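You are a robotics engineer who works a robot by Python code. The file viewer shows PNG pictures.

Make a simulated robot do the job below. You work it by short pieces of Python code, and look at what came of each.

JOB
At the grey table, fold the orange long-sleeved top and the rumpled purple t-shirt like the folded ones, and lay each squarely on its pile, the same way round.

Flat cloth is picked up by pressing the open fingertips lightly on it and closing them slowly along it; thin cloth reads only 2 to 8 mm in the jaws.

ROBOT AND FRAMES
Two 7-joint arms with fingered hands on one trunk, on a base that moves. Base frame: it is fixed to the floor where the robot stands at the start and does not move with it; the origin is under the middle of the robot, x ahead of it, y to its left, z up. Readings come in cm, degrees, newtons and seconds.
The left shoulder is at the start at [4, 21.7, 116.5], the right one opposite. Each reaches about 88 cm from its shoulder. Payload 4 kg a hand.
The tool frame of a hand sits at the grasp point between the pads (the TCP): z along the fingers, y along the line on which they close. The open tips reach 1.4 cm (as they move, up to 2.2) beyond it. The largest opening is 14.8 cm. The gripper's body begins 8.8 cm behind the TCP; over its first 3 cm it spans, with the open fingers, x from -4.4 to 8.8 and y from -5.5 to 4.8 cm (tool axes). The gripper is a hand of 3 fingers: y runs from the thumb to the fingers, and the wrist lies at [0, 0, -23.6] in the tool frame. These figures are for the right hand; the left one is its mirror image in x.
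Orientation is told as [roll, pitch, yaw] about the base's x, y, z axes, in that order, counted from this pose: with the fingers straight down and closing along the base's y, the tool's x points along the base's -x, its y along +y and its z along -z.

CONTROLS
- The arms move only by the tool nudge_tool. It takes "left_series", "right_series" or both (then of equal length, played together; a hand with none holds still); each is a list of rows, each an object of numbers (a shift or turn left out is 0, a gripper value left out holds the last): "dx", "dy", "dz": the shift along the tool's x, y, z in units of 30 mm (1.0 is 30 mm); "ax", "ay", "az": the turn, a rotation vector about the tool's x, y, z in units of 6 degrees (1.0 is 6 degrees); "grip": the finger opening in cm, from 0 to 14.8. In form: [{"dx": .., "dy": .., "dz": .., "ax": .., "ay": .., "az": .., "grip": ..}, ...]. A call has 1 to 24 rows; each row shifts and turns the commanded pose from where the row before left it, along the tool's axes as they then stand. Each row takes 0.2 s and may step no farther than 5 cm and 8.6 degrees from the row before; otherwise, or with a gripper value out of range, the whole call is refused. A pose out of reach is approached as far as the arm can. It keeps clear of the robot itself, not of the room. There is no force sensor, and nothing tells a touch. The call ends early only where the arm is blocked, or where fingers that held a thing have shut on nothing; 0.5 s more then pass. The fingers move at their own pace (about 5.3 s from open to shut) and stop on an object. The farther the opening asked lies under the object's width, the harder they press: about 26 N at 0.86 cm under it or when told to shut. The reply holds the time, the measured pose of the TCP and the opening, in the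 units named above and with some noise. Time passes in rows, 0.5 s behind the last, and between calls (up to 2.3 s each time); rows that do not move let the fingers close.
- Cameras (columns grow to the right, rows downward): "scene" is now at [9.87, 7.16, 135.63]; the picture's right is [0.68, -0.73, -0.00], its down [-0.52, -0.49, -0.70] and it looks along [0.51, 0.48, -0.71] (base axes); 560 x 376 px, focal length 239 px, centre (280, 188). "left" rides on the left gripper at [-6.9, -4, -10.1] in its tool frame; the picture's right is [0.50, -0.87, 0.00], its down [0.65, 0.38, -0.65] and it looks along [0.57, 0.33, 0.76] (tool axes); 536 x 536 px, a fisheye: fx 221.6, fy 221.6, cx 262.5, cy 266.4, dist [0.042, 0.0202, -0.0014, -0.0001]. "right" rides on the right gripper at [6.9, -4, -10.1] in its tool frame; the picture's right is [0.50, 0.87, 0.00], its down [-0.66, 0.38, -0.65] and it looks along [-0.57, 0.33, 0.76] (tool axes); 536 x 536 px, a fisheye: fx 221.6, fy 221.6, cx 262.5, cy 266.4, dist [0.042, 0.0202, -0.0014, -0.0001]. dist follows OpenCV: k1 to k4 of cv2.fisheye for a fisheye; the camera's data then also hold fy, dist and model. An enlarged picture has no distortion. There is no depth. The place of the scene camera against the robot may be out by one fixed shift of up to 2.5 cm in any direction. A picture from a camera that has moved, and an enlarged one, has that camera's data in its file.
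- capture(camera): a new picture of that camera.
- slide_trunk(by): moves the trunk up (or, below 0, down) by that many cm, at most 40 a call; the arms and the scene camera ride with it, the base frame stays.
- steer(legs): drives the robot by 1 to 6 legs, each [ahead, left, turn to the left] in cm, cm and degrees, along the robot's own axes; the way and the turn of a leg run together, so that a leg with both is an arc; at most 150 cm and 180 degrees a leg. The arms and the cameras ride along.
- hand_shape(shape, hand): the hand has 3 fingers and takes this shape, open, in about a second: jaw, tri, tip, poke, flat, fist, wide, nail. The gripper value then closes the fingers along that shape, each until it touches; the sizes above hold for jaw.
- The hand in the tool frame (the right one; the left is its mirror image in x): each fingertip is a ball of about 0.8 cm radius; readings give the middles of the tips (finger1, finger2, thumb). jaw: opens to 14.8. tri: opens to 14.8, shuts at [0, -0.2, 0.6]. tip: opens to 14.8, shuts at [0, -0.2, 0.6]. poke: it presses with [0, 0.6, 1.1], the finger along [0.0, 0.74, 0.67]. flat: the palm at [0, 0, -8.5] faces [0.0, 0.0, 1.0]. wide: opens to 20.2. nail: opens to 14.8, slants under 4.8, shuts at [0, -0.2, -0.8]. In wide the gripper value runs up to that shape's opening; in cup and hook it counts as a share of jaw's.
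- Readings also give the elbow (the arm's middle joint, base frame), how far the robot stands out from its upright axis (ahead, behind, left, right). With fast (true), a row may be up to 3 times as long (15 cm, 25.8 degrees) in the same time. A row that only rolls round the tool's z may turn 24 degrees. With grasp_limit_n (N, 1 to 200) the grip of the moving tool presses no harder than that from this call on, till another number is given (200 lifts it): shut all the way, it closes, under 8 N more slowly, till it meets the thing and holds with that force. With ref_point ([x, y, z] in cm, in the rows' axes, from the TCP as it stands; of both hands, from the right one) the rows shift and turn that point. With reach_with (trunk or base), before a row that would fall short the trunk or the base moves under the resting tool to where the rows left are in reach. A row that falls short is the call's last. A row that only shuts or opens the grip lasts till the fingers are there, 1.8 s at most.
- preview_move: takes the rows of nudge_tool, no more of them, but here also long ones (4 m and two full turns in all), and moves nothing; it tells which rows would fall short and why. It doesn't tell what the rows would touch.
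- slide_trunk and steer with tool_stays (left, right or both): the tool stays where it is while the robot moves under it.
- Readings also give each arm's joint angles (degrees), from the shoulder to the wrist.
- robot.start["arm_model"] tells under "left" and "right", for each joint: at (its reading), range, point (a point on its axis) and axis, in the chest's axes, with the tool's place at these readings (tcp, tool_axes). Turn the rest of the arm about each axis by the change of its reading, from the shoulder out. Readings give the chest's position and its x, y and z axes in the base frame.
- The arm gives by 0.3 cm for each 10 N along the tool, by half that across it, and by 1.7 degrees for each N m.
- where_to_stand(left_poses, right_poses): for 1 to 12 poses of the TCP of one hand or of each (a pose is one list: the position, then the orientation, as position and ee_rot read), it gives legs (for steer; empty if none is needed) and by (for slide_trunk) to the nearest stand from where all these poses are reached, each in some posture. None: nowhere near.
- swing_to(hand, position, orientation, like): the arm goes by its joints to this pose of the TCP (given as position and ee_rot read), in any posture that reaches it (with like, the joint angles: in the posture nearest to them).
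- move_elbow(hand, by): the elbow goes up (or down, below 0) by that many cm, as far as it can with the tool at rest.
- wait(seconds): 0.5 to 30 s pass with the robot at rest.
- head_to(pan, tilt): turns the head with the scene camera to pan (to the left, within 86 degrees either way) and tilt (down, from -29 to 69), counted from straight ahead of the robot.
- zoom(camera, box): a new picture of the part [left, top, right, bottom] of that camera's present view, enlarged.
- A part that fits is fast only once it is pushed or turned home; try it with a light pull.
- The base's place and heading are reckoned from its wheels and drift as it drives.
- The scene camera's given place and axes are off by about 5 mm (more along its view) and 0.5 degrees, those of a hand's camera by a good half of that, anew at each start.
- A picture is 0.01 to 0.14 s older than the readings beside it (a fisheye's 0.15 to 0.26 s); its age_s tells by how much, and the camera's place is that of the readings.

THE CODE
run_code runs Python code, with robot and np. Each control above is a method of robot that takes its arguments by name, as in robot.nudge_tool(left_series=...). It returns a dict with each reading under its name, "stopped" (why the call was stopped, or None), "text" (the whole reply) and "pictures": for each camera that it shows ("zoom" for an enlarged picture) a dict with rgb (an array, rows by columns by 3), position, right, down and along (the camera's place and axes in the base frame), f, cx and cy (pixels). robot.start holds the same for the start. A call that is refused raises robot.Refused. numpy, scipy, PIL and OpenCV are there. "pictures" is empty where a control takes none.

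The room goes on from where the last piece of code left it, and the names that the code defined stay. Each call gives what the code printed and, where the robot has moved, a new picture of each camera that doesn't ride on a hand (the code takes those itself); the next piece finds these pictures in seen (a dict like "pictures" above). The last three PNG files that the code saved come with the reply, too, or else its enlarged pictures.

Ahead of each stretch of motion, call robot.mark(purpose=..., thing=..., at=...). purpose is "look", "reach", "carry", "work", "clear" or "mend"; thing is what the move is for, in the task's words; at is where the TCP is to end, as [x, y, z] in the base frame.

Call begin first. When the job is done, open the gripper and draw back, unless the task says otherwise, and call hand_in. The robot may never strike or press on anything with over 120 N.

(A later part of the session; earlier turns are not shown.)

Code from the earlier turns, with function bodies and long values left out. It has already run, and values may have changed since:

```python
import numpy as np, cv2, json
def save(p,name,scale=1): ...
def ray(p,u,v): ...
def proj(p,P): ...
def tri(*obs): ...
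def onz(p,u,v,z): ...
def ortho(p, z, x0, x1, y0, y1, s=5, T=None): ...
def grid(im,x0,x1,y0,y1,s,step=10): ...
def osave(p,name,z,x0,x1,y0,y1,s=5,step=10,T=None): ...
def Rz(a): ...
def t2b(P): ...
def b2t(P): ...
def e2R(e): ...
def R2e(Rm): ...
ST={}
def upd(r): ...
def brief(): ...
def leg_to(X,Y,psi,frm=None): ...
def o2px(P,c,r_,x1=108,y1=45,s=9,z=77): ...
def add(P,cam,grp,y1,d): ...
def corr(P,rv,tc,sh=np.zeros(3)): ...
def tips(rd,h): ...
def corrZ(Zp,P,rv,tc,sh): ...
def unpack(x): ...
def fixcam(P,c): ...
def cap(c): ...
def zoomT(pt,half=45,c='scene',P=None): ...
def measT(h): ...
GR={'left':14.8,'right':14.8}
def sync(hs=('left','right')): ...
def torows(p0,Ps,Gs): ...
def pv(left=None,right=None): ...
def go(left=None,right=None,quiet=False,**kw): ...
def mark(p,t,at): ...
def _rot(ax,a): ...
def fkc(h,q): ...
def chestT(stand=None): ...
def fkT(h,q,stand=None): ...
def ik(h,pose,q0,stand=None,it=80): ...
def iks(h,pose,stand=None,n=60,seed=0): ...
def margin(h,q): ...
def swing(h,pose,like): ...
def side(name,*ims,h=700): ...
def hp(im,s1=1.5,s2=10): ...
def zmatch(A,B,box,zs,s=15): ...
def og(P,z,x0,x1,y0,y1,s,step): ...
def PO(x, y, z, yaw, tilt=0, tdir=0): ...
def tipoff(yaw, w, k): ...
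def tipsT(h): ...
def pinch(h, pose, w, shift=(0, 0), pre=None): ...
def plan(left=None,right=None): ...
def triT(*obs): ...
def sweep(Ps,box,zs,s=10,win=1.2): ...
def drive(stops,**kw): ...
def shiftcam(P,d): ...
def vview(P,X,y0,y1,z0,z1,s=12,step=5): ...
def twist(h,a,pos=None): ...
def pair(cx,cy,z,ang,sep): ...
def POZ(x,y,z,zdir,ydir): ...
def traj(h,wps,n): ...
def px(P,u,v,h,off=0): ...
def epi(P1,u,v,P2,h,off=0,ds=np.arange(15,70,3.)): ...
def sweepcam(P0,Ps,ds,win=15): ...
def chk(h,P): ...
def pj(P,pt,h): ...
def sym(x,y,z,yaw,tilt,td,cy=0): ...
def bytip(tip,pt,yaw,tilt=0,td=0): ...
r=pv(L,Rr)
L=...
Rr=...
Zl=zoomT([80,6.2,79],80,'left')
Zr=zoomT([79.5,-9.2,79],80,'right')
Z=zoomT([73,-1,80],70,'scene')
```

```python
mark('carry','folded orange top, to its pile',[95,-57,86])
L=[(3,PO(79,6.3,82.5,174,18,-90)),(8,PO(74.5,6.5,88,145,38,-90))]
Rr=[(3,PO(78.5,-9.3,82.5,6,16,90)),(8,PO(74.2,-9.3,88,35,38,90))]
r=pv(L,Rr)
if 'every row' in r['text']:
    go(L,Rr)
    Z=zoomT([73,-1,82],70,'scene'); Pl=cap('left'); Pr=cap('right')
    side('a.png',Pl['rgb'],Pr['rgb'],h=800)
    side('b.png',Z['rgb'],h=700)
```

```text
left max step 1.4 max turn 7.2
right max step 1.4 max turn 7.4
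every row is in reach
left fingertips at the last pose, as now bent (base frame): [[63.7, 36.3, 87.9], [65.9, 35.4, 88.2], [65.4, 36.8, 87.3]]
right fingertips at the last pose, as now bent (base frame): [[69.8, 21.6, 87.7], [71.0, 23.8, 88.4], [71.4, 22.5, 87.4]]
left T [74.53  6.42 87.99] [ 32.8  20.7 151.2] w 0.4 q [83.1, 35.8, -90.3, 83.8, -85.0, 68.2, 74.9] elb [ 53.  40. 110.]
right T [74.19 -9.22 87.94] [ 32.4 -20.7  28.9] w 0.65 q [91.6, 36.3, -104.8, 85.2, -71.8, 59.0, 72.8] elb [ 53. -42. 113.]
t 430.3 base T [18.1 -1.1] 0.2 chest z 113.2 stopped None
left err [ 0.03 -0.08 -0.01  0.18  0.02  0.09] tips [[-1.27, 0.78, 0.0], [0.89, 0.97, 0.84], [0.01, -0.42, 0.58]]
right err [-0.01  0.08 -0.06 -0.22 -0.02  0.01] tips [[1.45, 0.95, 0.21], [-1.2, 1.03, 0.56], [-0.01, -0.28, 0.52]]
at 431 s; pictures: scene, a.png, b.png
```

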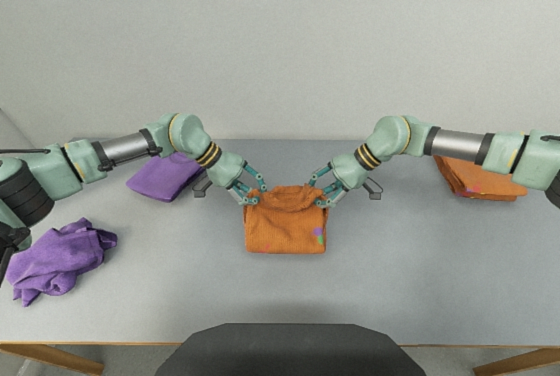

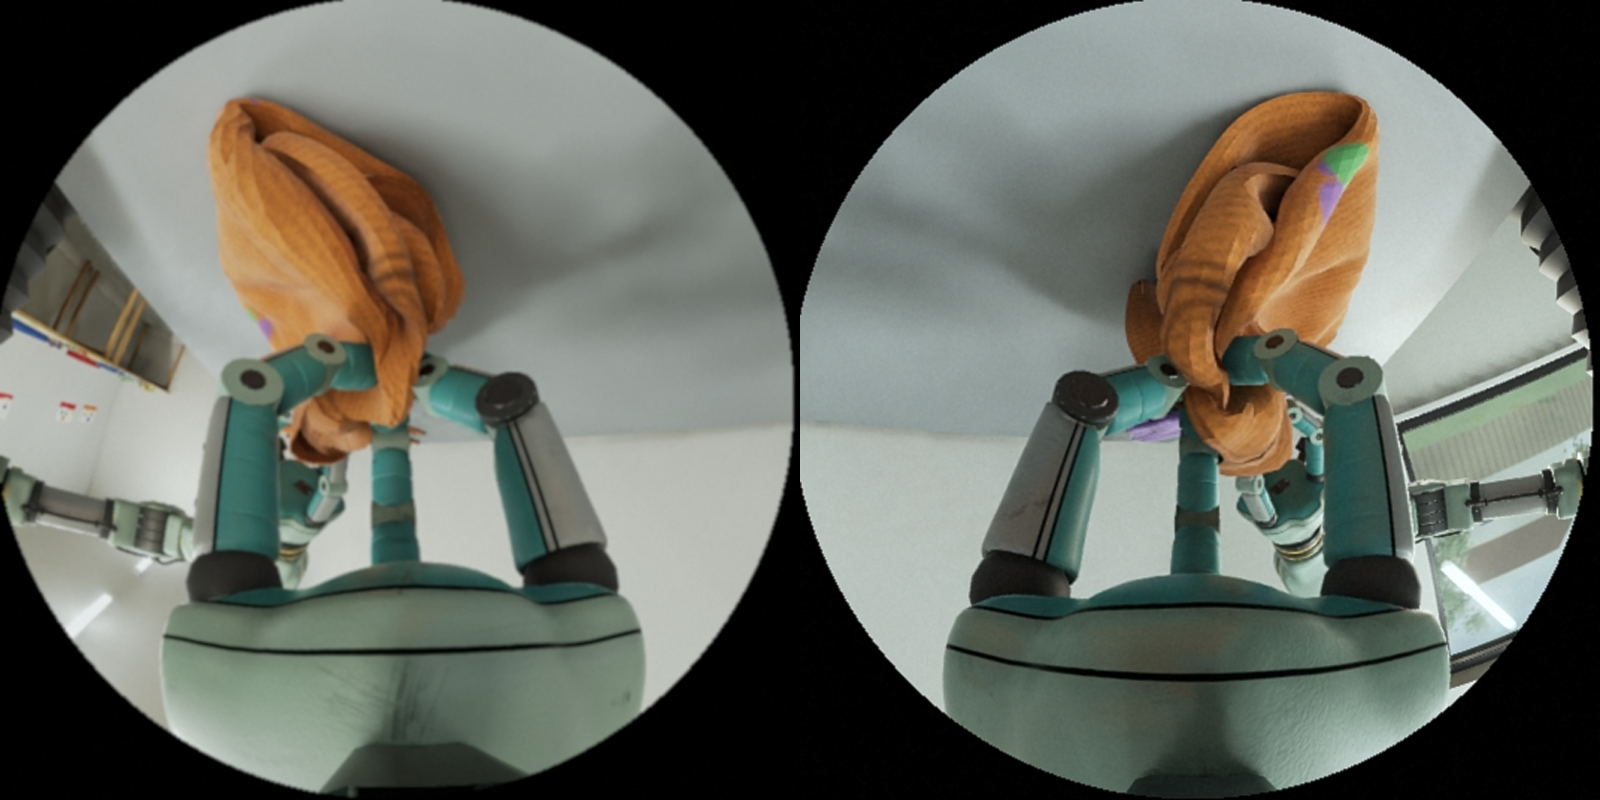

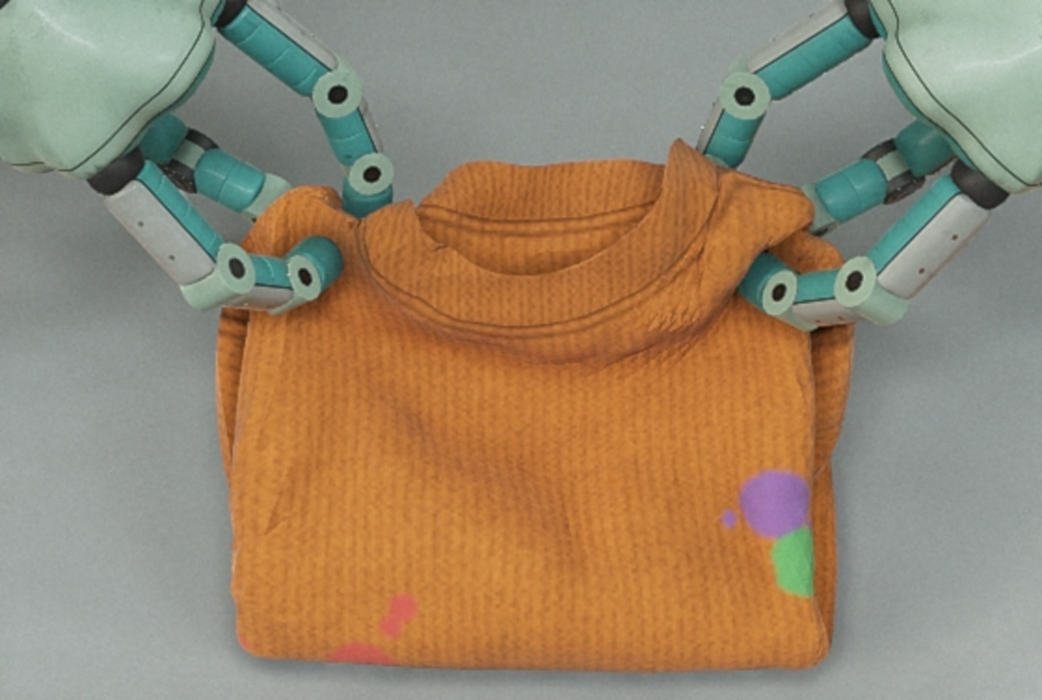

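```python
Zl=zoomT([76,2,83],80,'left'); Zr=zoomT([76,-4,83],80,'right')
side('a.png',Zl['rgb'],Zr['rgb'],h=800)
```

```text
at 431 s; pictures: a.png
```

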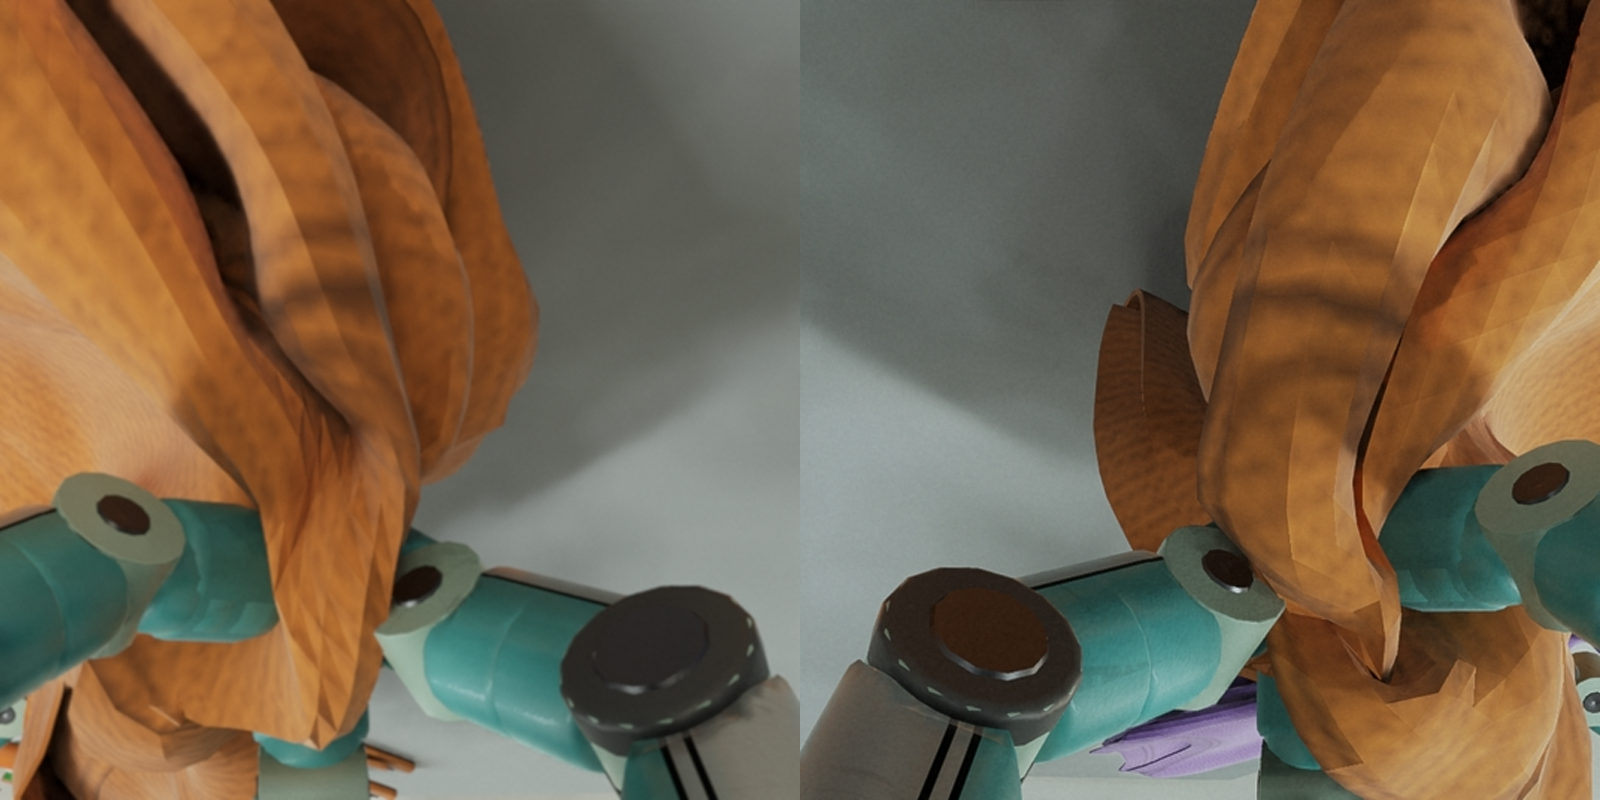

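```python
L=[(6,PO(69,6.5,95,118,46,-90))]
Rr=[(6,PO(69,-9.3,95,62,46,90))]
r=pv(L,Rr)
if 'every row' in r['text']:
    go(L,Rr)
    Z=zoomT([69,-1,87],70,'scene'); Pl=cap('left'); Pr=cap('right')
    Zl=zoomT([71,2,88],100,'left'); Zr=zoomT([71,-4,88],100,'right')
    side('a.png',Zl['rgb'],Zr['rgb'],h=800)
    side('b.png',Z['rgb'],h=700)
```

```text
left max step 2.1 max turn 6.8
right max step 2.1 max turn 6.8
every row is in reach
left fingertips at the last pose, as now bent (base frame): [[58.7, 34.4, 94.5], [60.3, 33.0, 95.4], [60.5, 34.3, 94.5]]
right fingertips at the last pose, as now bent (base frame): [[65.5, 19.2, 94.3], [65.7, 21.3, 95.6], [66.6, 20.5, 94.6]]
left T [69.01  6.42 94.97] [ 26.   39.5 127.4] w 0.38 q [83.7, 44.8, -83.6, 100.0, -82.2, 66.0, 56.0] elb [ 50.  44. 111.]
right T [69.01 -9.23 94.91] [ 26.1 -39.3  52.7] w 0.64 q [92.7, 45.9, -97.2, 99.9, -70.9, 58.3, 52.1] elb [ 50. -47. 114.]
t 432.6 base T [18.1 -1.1] 0.2 chest z 113.2 stopped None
left err [ 0.01 -0.08 -0.03  0.07  0.07 -0.03] tips [[-1.27, 0.78, 0.0], [0.89, 0.97, 0.84], [0.01, -0.42, 0.58]]
right err [ 0.01  0.07 -0.09  0.17  0.13  0.13] tips [[1.34, 0.95, 0.25], [-1.03, 0.87, 0.6], [-0.01, -0.28, 0.52]]
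at 433 s; pictures: scene, a.png, b.png
```

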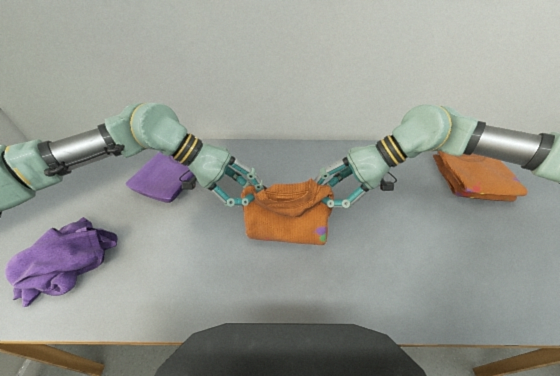

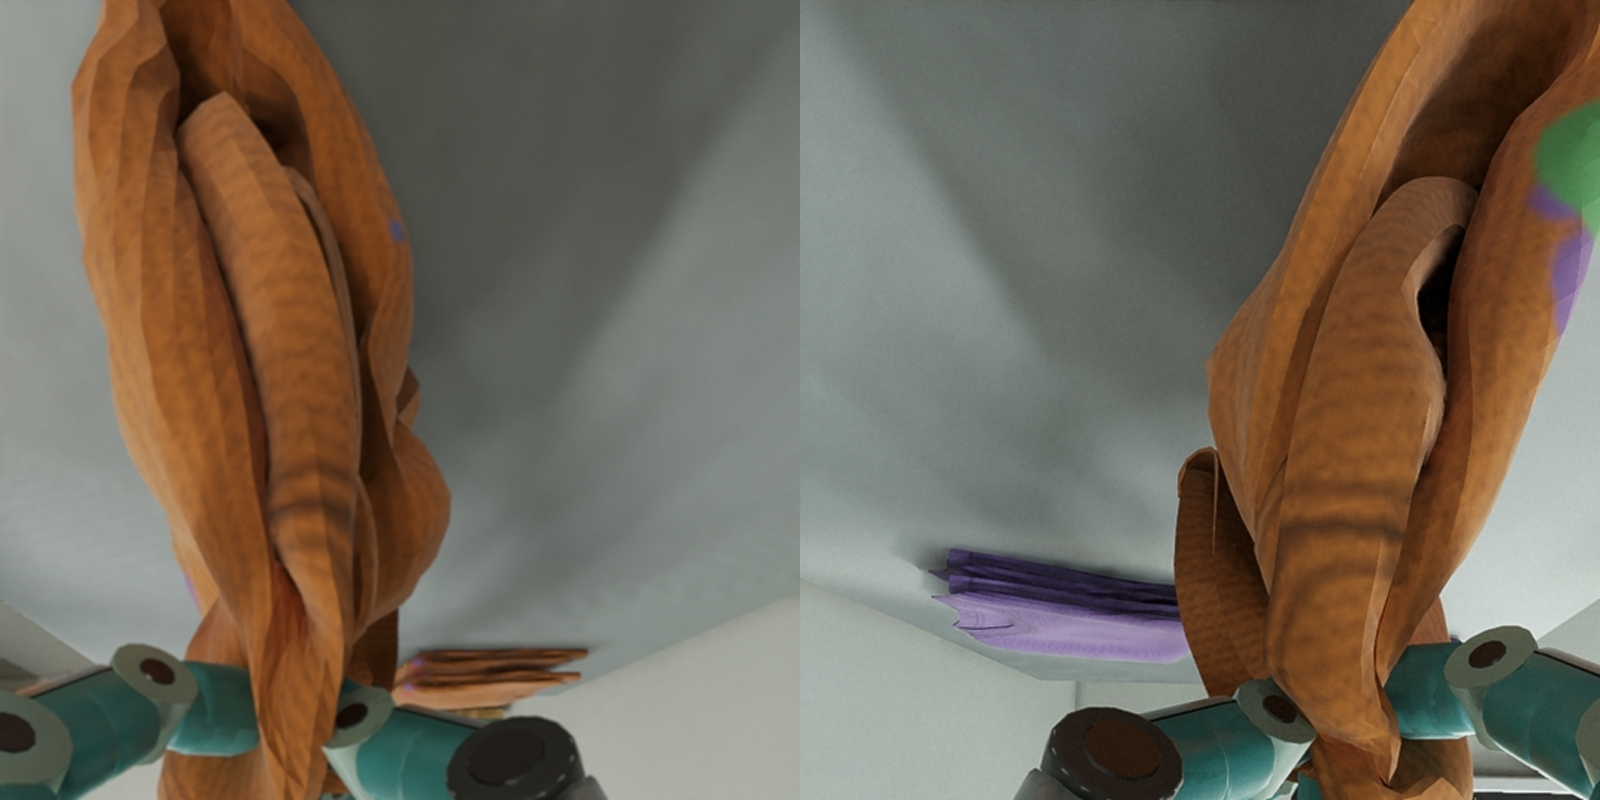

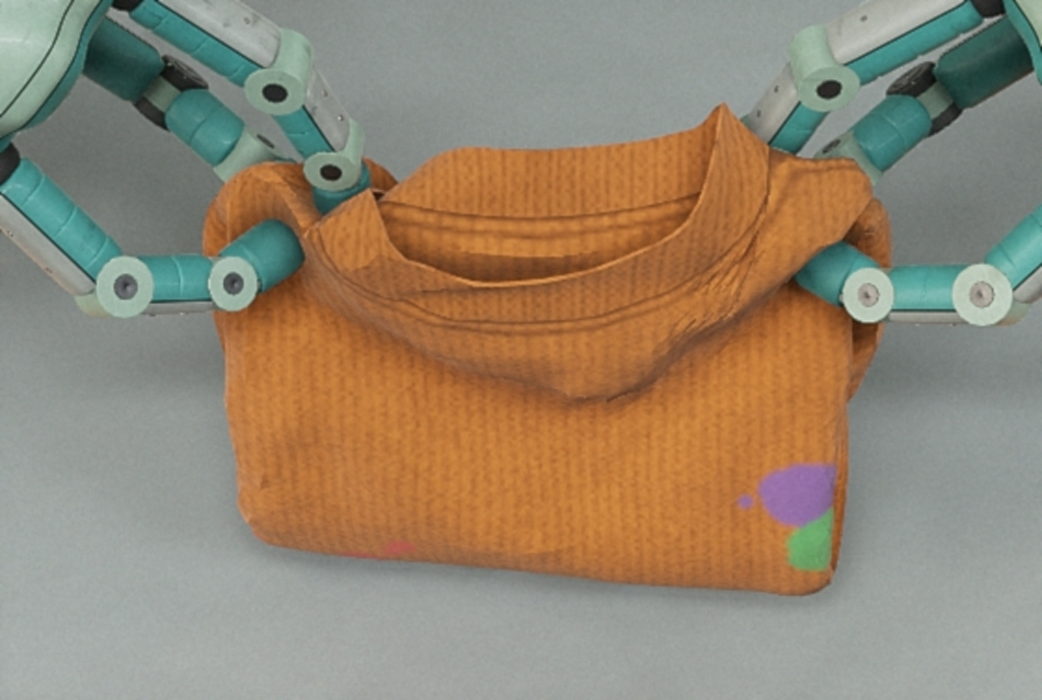

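```python
L=[(8,PO(68,6.7,105,112,48,-88))]
Rr=[(8,PO(68,-9.4,105,68,48,88))]
go(L,Rr)
print({k:v for k,v in ST.items() if 'stand' in k or 'ahead' in k or 'axis' in k})
print([k for k in ST.keys()])
Ps=cap('scene'); Pl=cap('left'); Pr=cap('right')
side('a.png',og(Ps,0,0,110,-110,30,7,10),h=770)
side('b.png',Pl['rgb'],Pr['rgb'],h=800)
```

```text
left T [ 68.02   6.59 104.97] [ 21.1  44.4 120.7] w 0.38 q [93.2, 46.5, -80.1, 102.3, -78.4, 71.3, 54.1] elb [ 49.  45. 115.]
right T [ 68.    -9.31 104.94] [ 20.9 -44.2  59.3] w 0.64 q [102.3, 47.9, -93.5, 102.5, -68.5, 64.1, 50.7] elb [ 48. -48. 119.]
t 437.7 base T [18.1 -1.1] 0.2 chest z 113.16 stopped None
left err [ 0.02 -0.11 -0.03  0.3   0.11  0.16] tips [[-1.07, 0.77, -0.04], [1.0, 1.0, 0.78], [0.01, -0.42, 0.58]]
right err [ 0.    0.09 -0.06  0.1   0.09 -0.16] tips [[1.34, 0.95, 0.25], [-1.03, 0.87, 0.6], [-0.01, -0.28, 0.52]]
{'stands out': [55.0, 28.0, 53.0, 54.0]}
['stopped', 'time_s', 'left_position', 'left_ee_rot', 'left_width', 'left_shape', 'left_fingertips', 'left_joint angles', 'left_elbow', 'right_position', 'right_ee_rot', 'right_width', 'right_shape', 'right_fingertips', 'right_joint angles', 'right_elbow', 'trunk travel left (down, up)', 'robot x, y, heading', 'stands out', 'chest position', 'chest axes', 'head pan, tilt', "left joints allow a turn about the tool's z of", "right joints allow a turn about the tool's z of", 'stopped in row 3 (right hand)', 'stopped in row 5 (right hand)', 'stopped in row 18 (right hand)']
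at 438 s; pictures: scene, a.png, b.png
```

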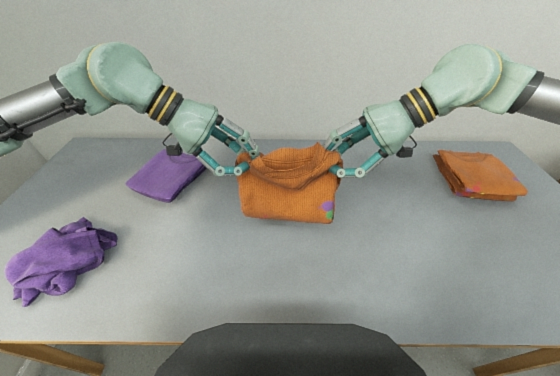

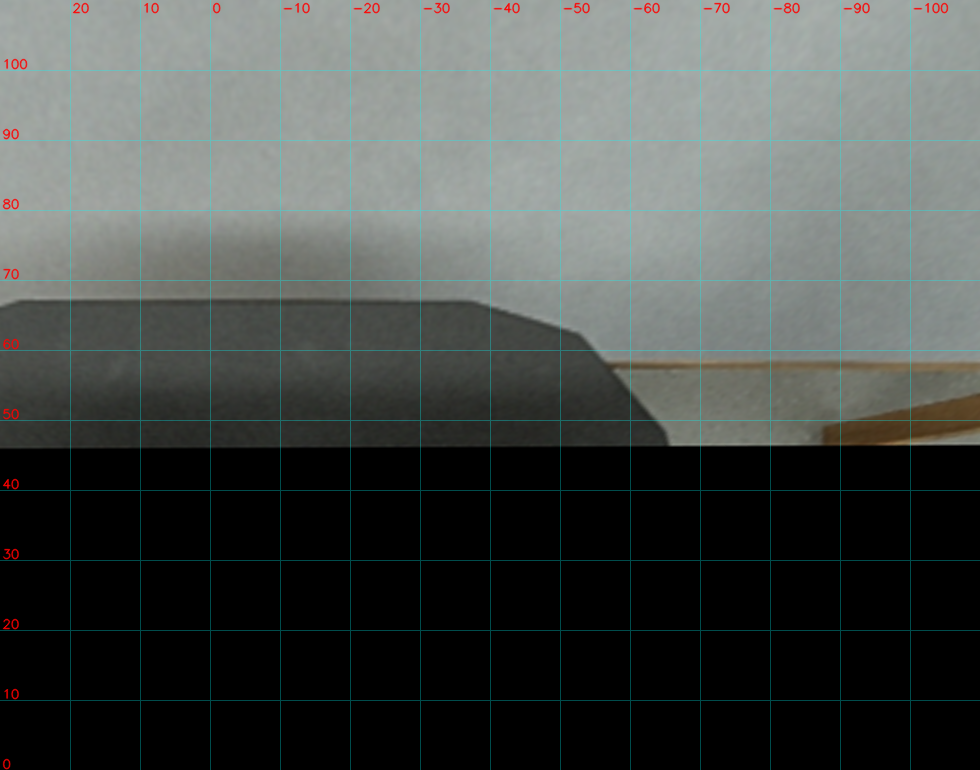

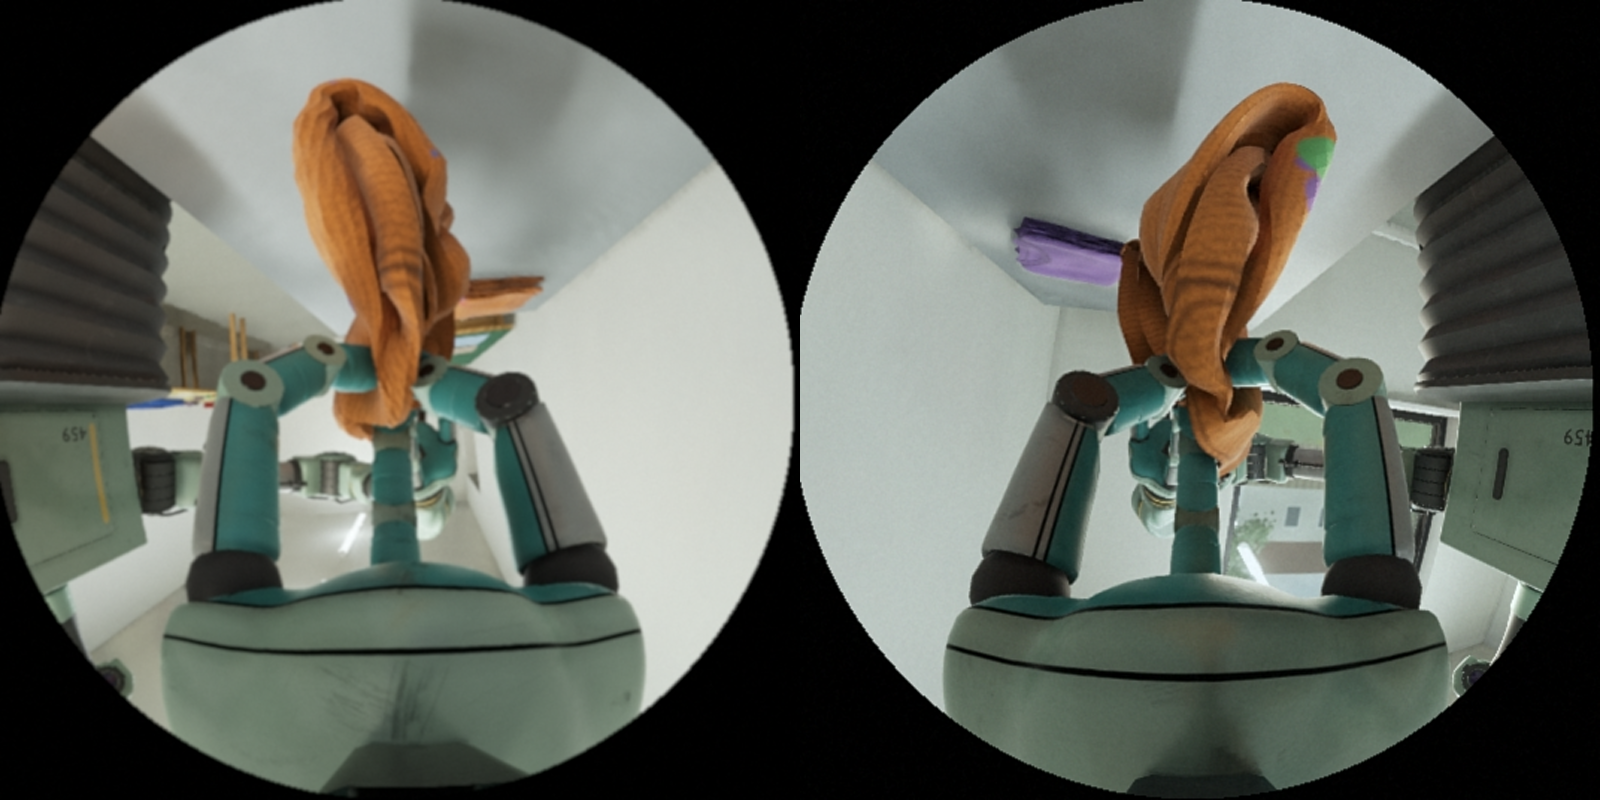

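```python
Zl=zoomT([20,-150,50],70,'left')
side('a.png',Zl['rgb'],h=800)
side('b.png',og(Pl,0,-60,70,-220,-20,5,10),h=650)
```

```text
at 440 s; pictures: a.png, b.png
```

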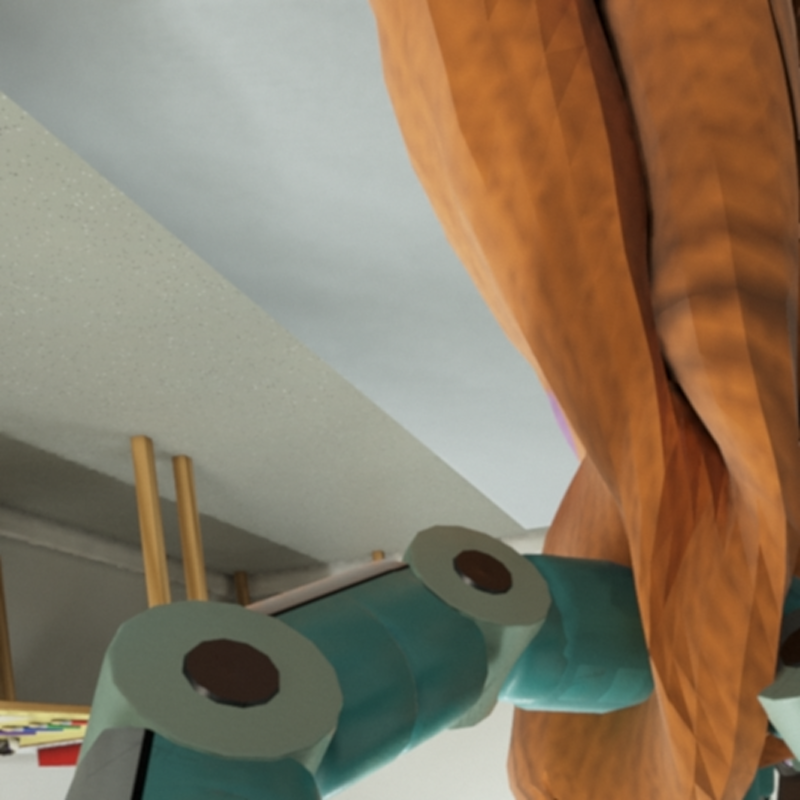

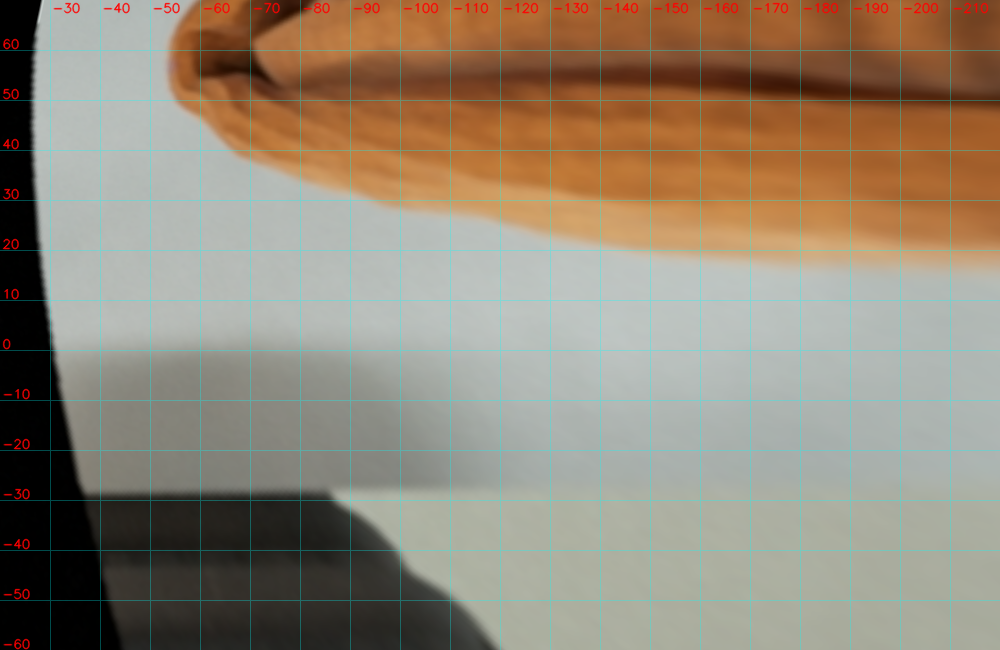

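```python
Zp0=zoomT([90,-65,81],55,'scene')
side('c.png',Zp0['rgb'],h=700)
drive([(18,-63,0)])
Ps=cap('scene'); Pl=cap('left'); Pr=cap('right')
side('b.png',Pl['rgb'],Pr['rgb'],h=800)
Zl=zoomT([90,-65,82],70,'left'); Zr=zoomT([90,-65,82],70,'right')
side('a.png',Zl['rgb'],Zr['rgb'],h=800)
```

```text
left T [ 68.34 -53.78 104.95] [ 21.2  44.4 121.3] w 0.38 q [93.1, 46.5, -80.1, 102.3, -78.4, 71.3, 54.1] elb [ 49. -16. 115.]
right T [ 68.44 -69.67 104.96] [ 20.6 -44.2  60. ] w 0.64 q [102.3, 47.9, -93.5, 102.7, -68.6, 63.9, 50.8] elb [  49. -108.  119.]
t 447.0 base T [ 18.6 -61.9] 0.4 chest z 113.17 stopped None
at 448 s; pictures: scene, c.png, b.png, a.png
```

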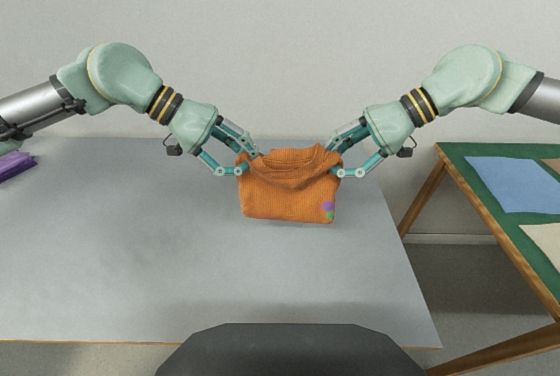

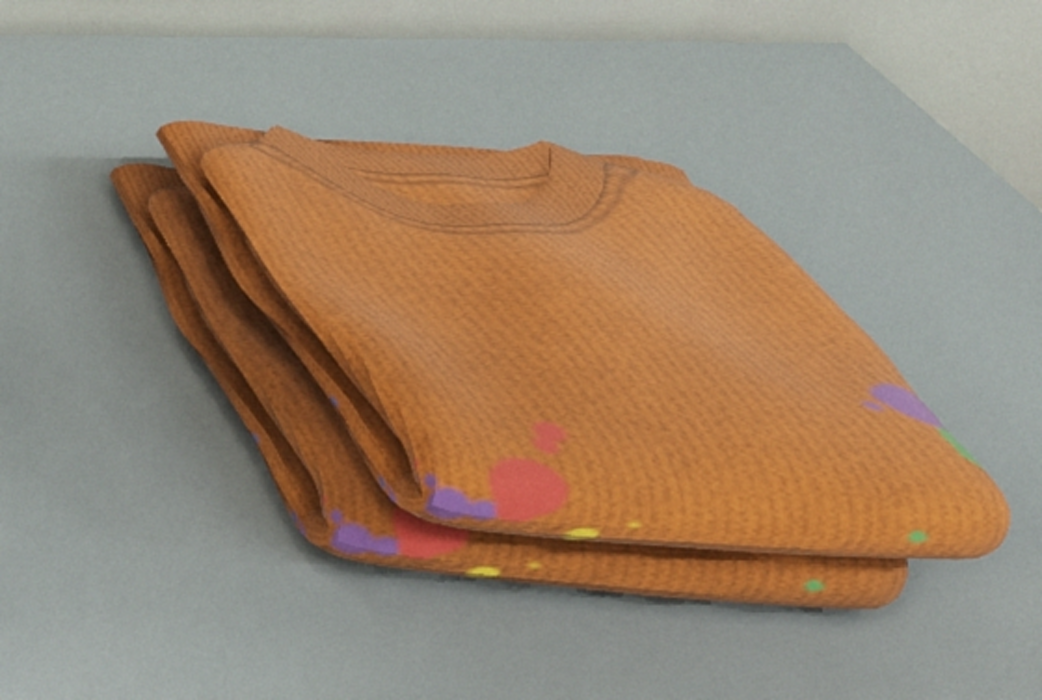

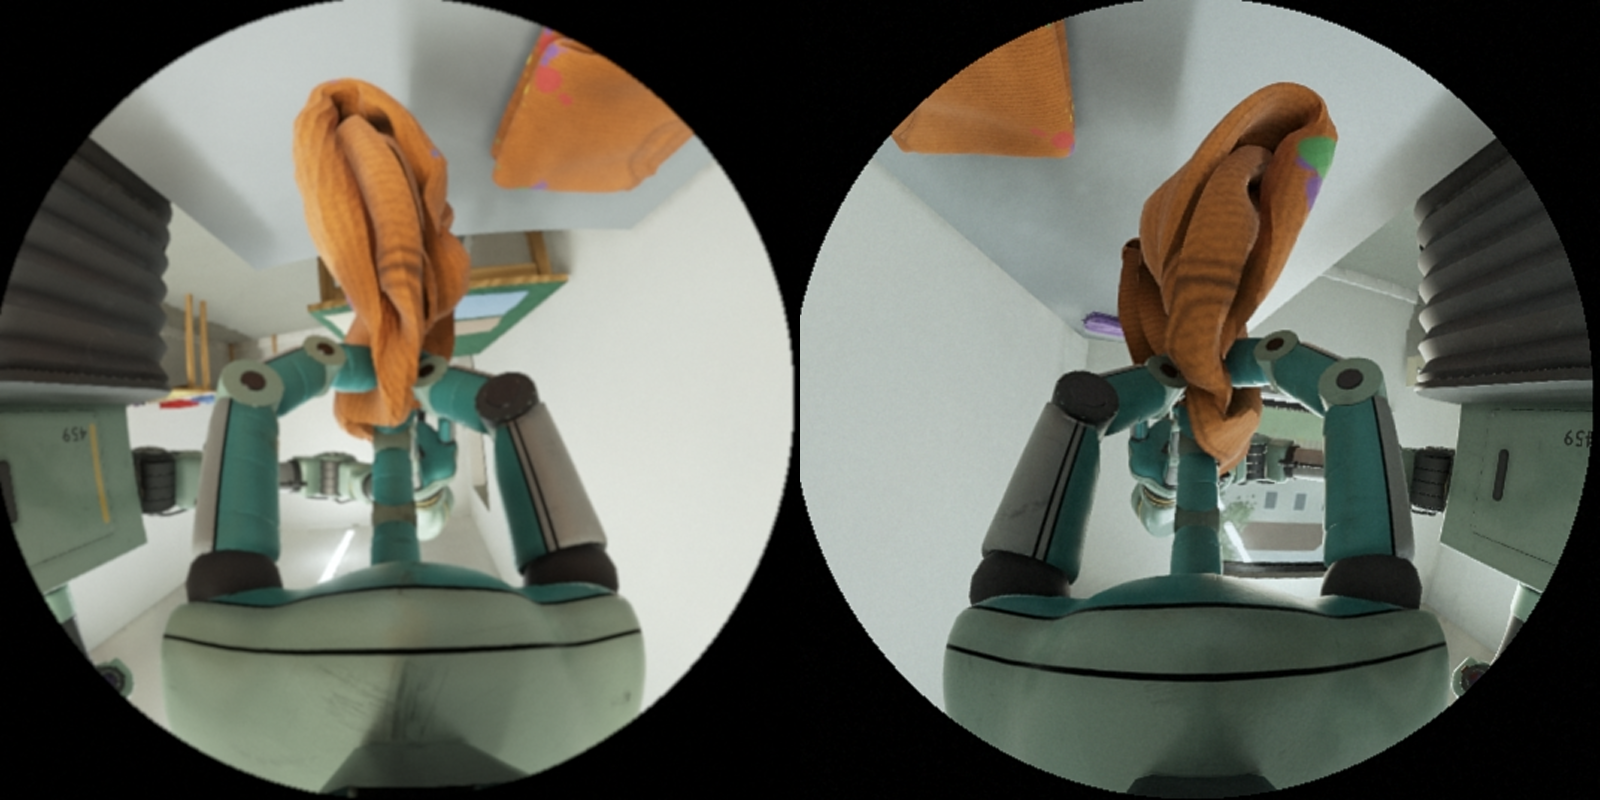

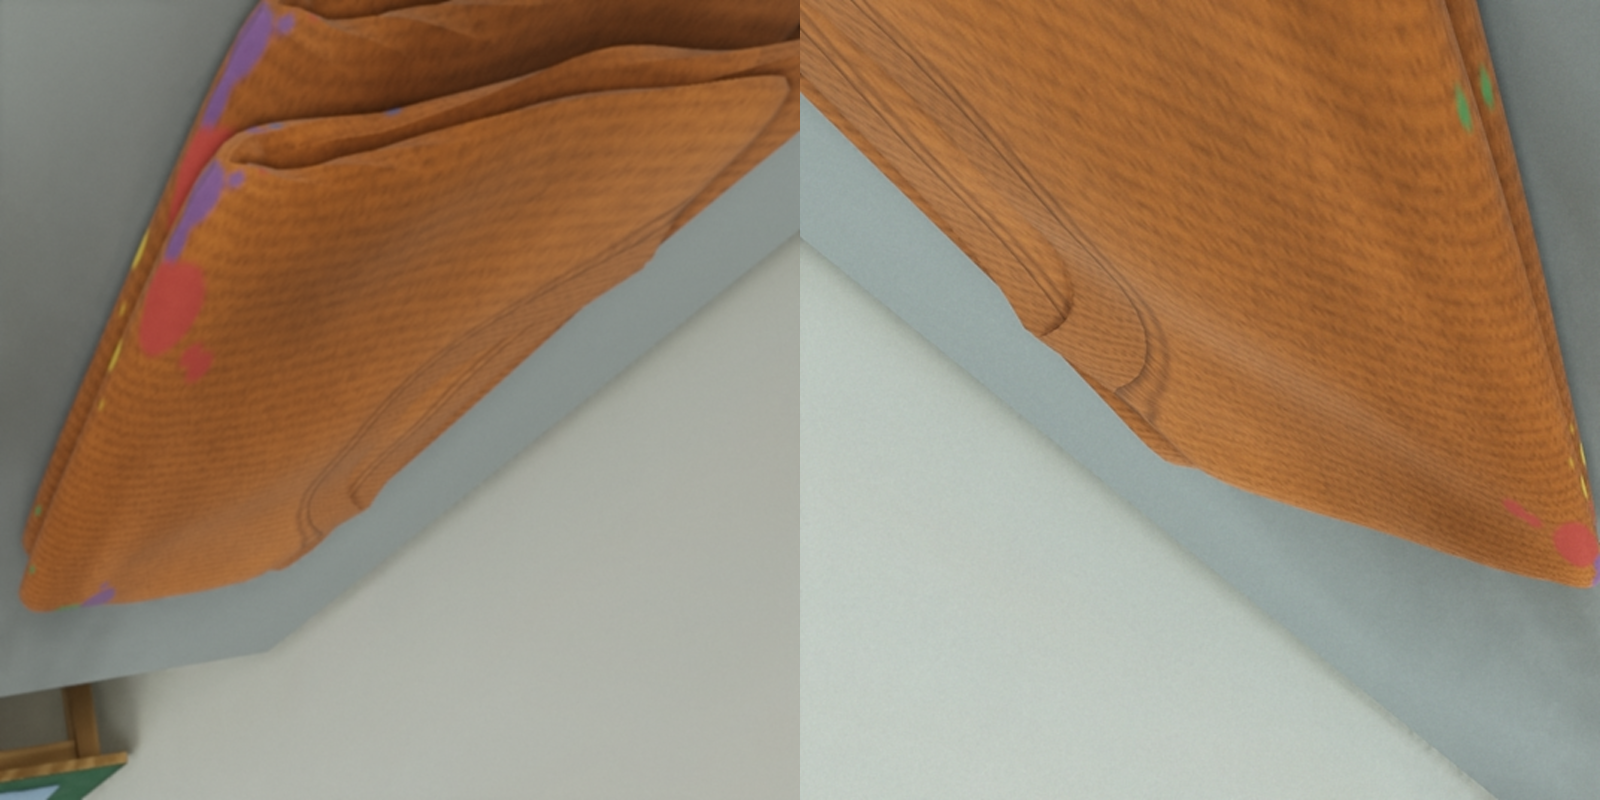

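```python
print('big red',triT(px(Zl,172,305,800),px(Zr,777,543,800)))
print('small red',triT(px(Zl,197,360,800),px(Zr,731,520,800)))
print('yellow',triT(px(Zl,116,355,800),px(Zr,783,485,800)))
print('green',triT(px(Zl,32,570,800),px(Zr,663,108,800)))
print('green low',triT(px(Zl,38,511,800),px(Zr,686,88,800)))
print('collar L',triT(px(Zl,648,262,800),px(Zr,315,390,800)))
print('with scene0: red',triT(px(Zl,172,305,800),px(Zp0,528,490,700)),'green',triT(px(Zr,663,108,800),px(Zp0,918,537,700)))
Zl=zoomT([90,-65,82],95,'left'); Zr=zoomT([90,-65,82],95,'right')
H,S=sweep([Zl,Zr],(78,102,-78,-54),np.arange(80,87.1,0.25),s=10,win=2.5)
print(H[10::20,10::20].round(1))
side('a.png',og(Zl,83.3,74,106,-80,-50,26,2),og(Zr,83.3,74,106,-80,-50,26,2),h=832)
```

```text
big red (array([ 82.2, -57.8,  83.3]), [0.25, 0.25])
small red (array([ 83.8, -59.2,  83.9]), [0.33, 0.33])
yellow (array([ 81.3, -59.8,  82.3]), [0.23, 0.23])
green (array([ 80.7, -69.5,  82.9]), [0.27, 0.27])
green low (array([ 81.1, -68.4,  80.1]), [0.26, 0.26])
collar L (array([101.2, -59.9,  82.8]), [0.47, 0.47])
with scene0: red (array([ 82.6, -59.3,  82.2]), [0.77, 0.77]) green (array([ 79.8, -70. ,  83.2]), [0.42, 0.42])
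[[81.  83.2 83.2 87.  83.2 83.8 85.2 82.  83.5 83.8 84.  83.8]
 [83.  83.  83.5 87.  83.8 84.  85.2 84.  84.  84.8 84.5 83.8]
 [80.2 83.  82.8 82.5 84.5 85.  86.2 85.  85.  85.  84.5 84. ]
 [80.2 83.  83.  82.8 82.8 86.2 80.5 85.  85.  85.  84.5 84. ]
 [83.  83.2 84.2 82.  83.8 83.8 80.2 83.8 85.  84.8 84.5 84. ]
 [85.8 83.2 86.  84.2 84.  82.2 83.2 83.2 86.2 84.5 84.2 83.8]
 [82.2 83.5 83.8 86.  81.5 81.8 86.  86.  84.5 84.2 84.  83.5]
 [82.2 83.8 83.8 81.5 81.5 81.8 81.8 85.8 84.2 84.2 84.  85.8]
 [81.  83.8 84.5 85.2 85.2 85.2 86.  84.2 84.2 84.2 84.  85.5]
 [85.8 80.5 80.5 81.  82.  86.2 85.  85.8 83.8 83.8 83.5 83.2]
 [85.8 80.5 80.5 80.8 81.  84.5 87.  87.  82.5 83.2 83.2 81.5]
 [82.  80.8 81.5 81.  81.  81.2 82.5 80.5 84.8 85.  86.2 86.2]]
at 448 s; pictures: a.png
```

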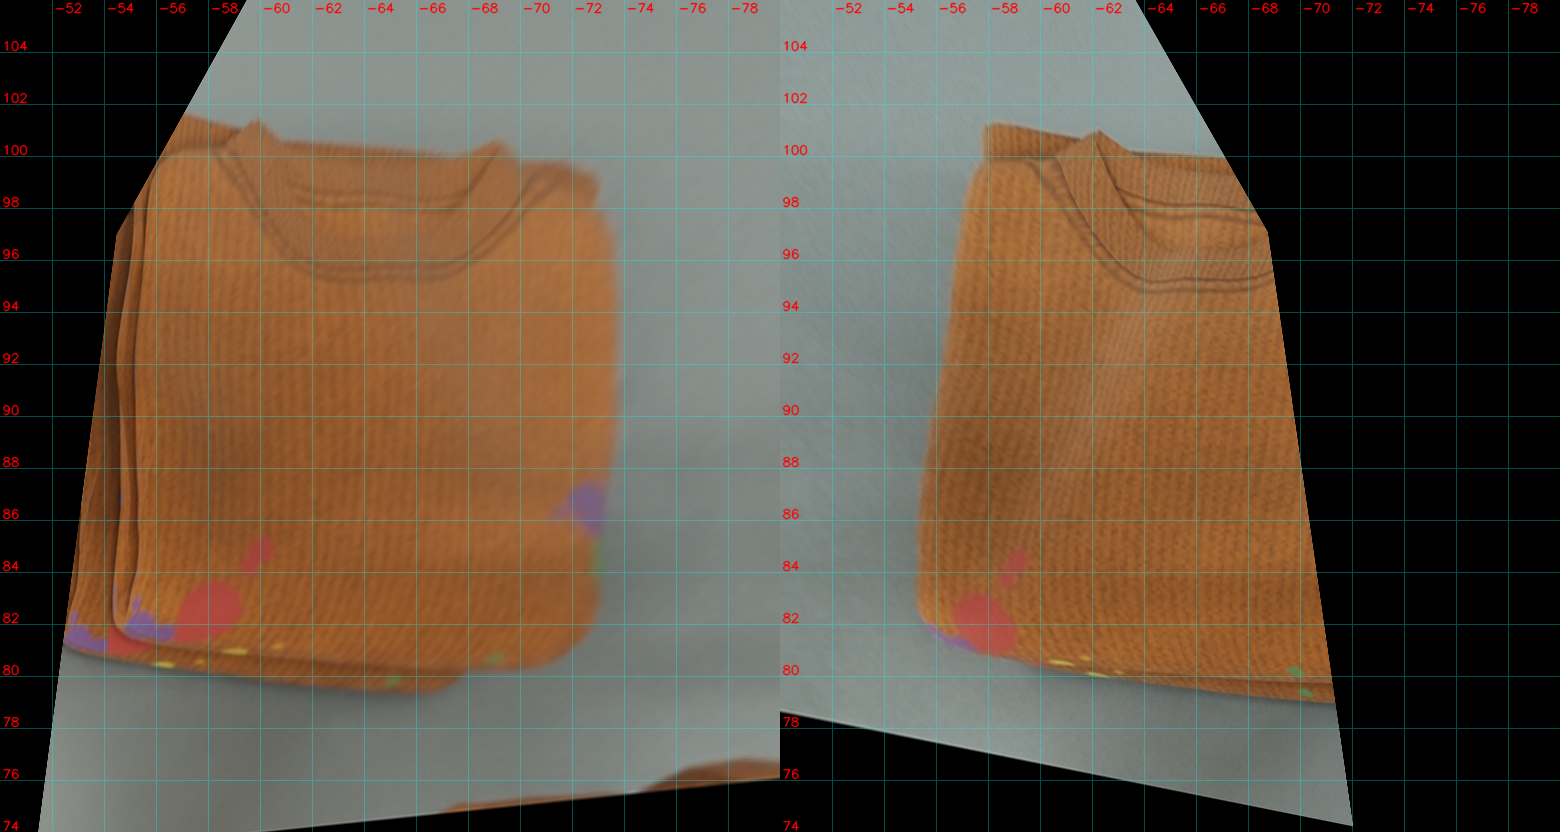

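```python
ang=np.radians(-5); ax=np.array([np.cos(ang),np.sin(ang)]); nrm=np.array([-np.sin(ang),np.cos(ang)])
C0=np.array([90.8,-65.15])
def two(d,z,yaw,tilt,td,sep=16.1):
    c=C0+ax*d; a=np.degrees(ang)
    return PO(*(c+nrm*sep/2),z,yaw+a,tilt,td+a),PO(*(c-nrm*sep/2),z,180-yaw+a,tilt,-td+a)
mark('carry','folded orange top, onto its pile',list(two(5.5,86.5,180,52,-40)[0][:3]))
W=[(9,(-11.5,104,118,48,-75)),(12,(-10.6,102,120,48,-72))]
W2=[(5,(-4.8,98.8,134,49,-62)),(9,(-0.2,95.4,148,50,-54)),(13,(3.2,91.3,163,51,-46)),(18,(5.5,86.7,180,52,-40))]
L=[(n,two(*p)[0]) for n,p in W]; Rr=[(n,two(*p)[1]) for n,p in W]
r=pv(L+[(n+12,two(*p)[0]) for n,p in W2],Rr+[(n+12,two(*p)[1]) for n,p in W2])
if 'every row' in r['text']:
    go(L,Rr)
    Pl=cap('left'); Pr=cap('right'); Z=zoomT([82,-65,88],70,'scene')
    side('a.png',Pl['rgb'],Pr['rgb'],h=800)
    side('b.png',Z['rgb'],h=700)
```

```text
left max step 1.9 max turn 4.1
right max step 1.6 max turn 4.1
every row is in reach
left fingertips at the last pose, as now bent (base frame): [[111.5, -13.5, 86.5], [113.5, -12.9, 87.3], [112.6, -12.1, 86.2]]
right fingertips at the last pose, as now bent (base frame): [[116.1, -26.7, 86.3], [118.2, -26.3, 87.5], [117.8, -27.3, 86.3]]
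left T [ 80.98 -56.41 102.02] [ 12.8  46.7 120.3] w 0.38 q [90.7, 33.0, -81.7, 77.2, -81.9, 69.2, 43.1] elb [ 54. -23. 114.]
right T [ 79.55 -72.41 101.95] [ 12.8 -46.8  49.7] w 0.64 q [99.3, 44.5, -95.9, 91.1, -76.8, 53.5, 58.9] elb [  51. -107.  118.]
t 451.1 base T [ 18.6 -61.9] 0.4 chest z 113.17 stopped None
left err [ 0.04 -0.2   0.02 -0.2   0.07 -0.32] tips [[-1.07, 0.77, -0.04], [0.98, 0.97, 0.77], [0.01, -0.42, 0.58]]
right err [ 0.02 -0.17 -0.05 -0.2  -0.17  0.32] tips [[1.34, 0.95, 0.25], [-1.03, 0.87, 0.6], [-0.01, -0.28, 0.52]]
at 451 s; pictures: scene, a.png, b.png
```

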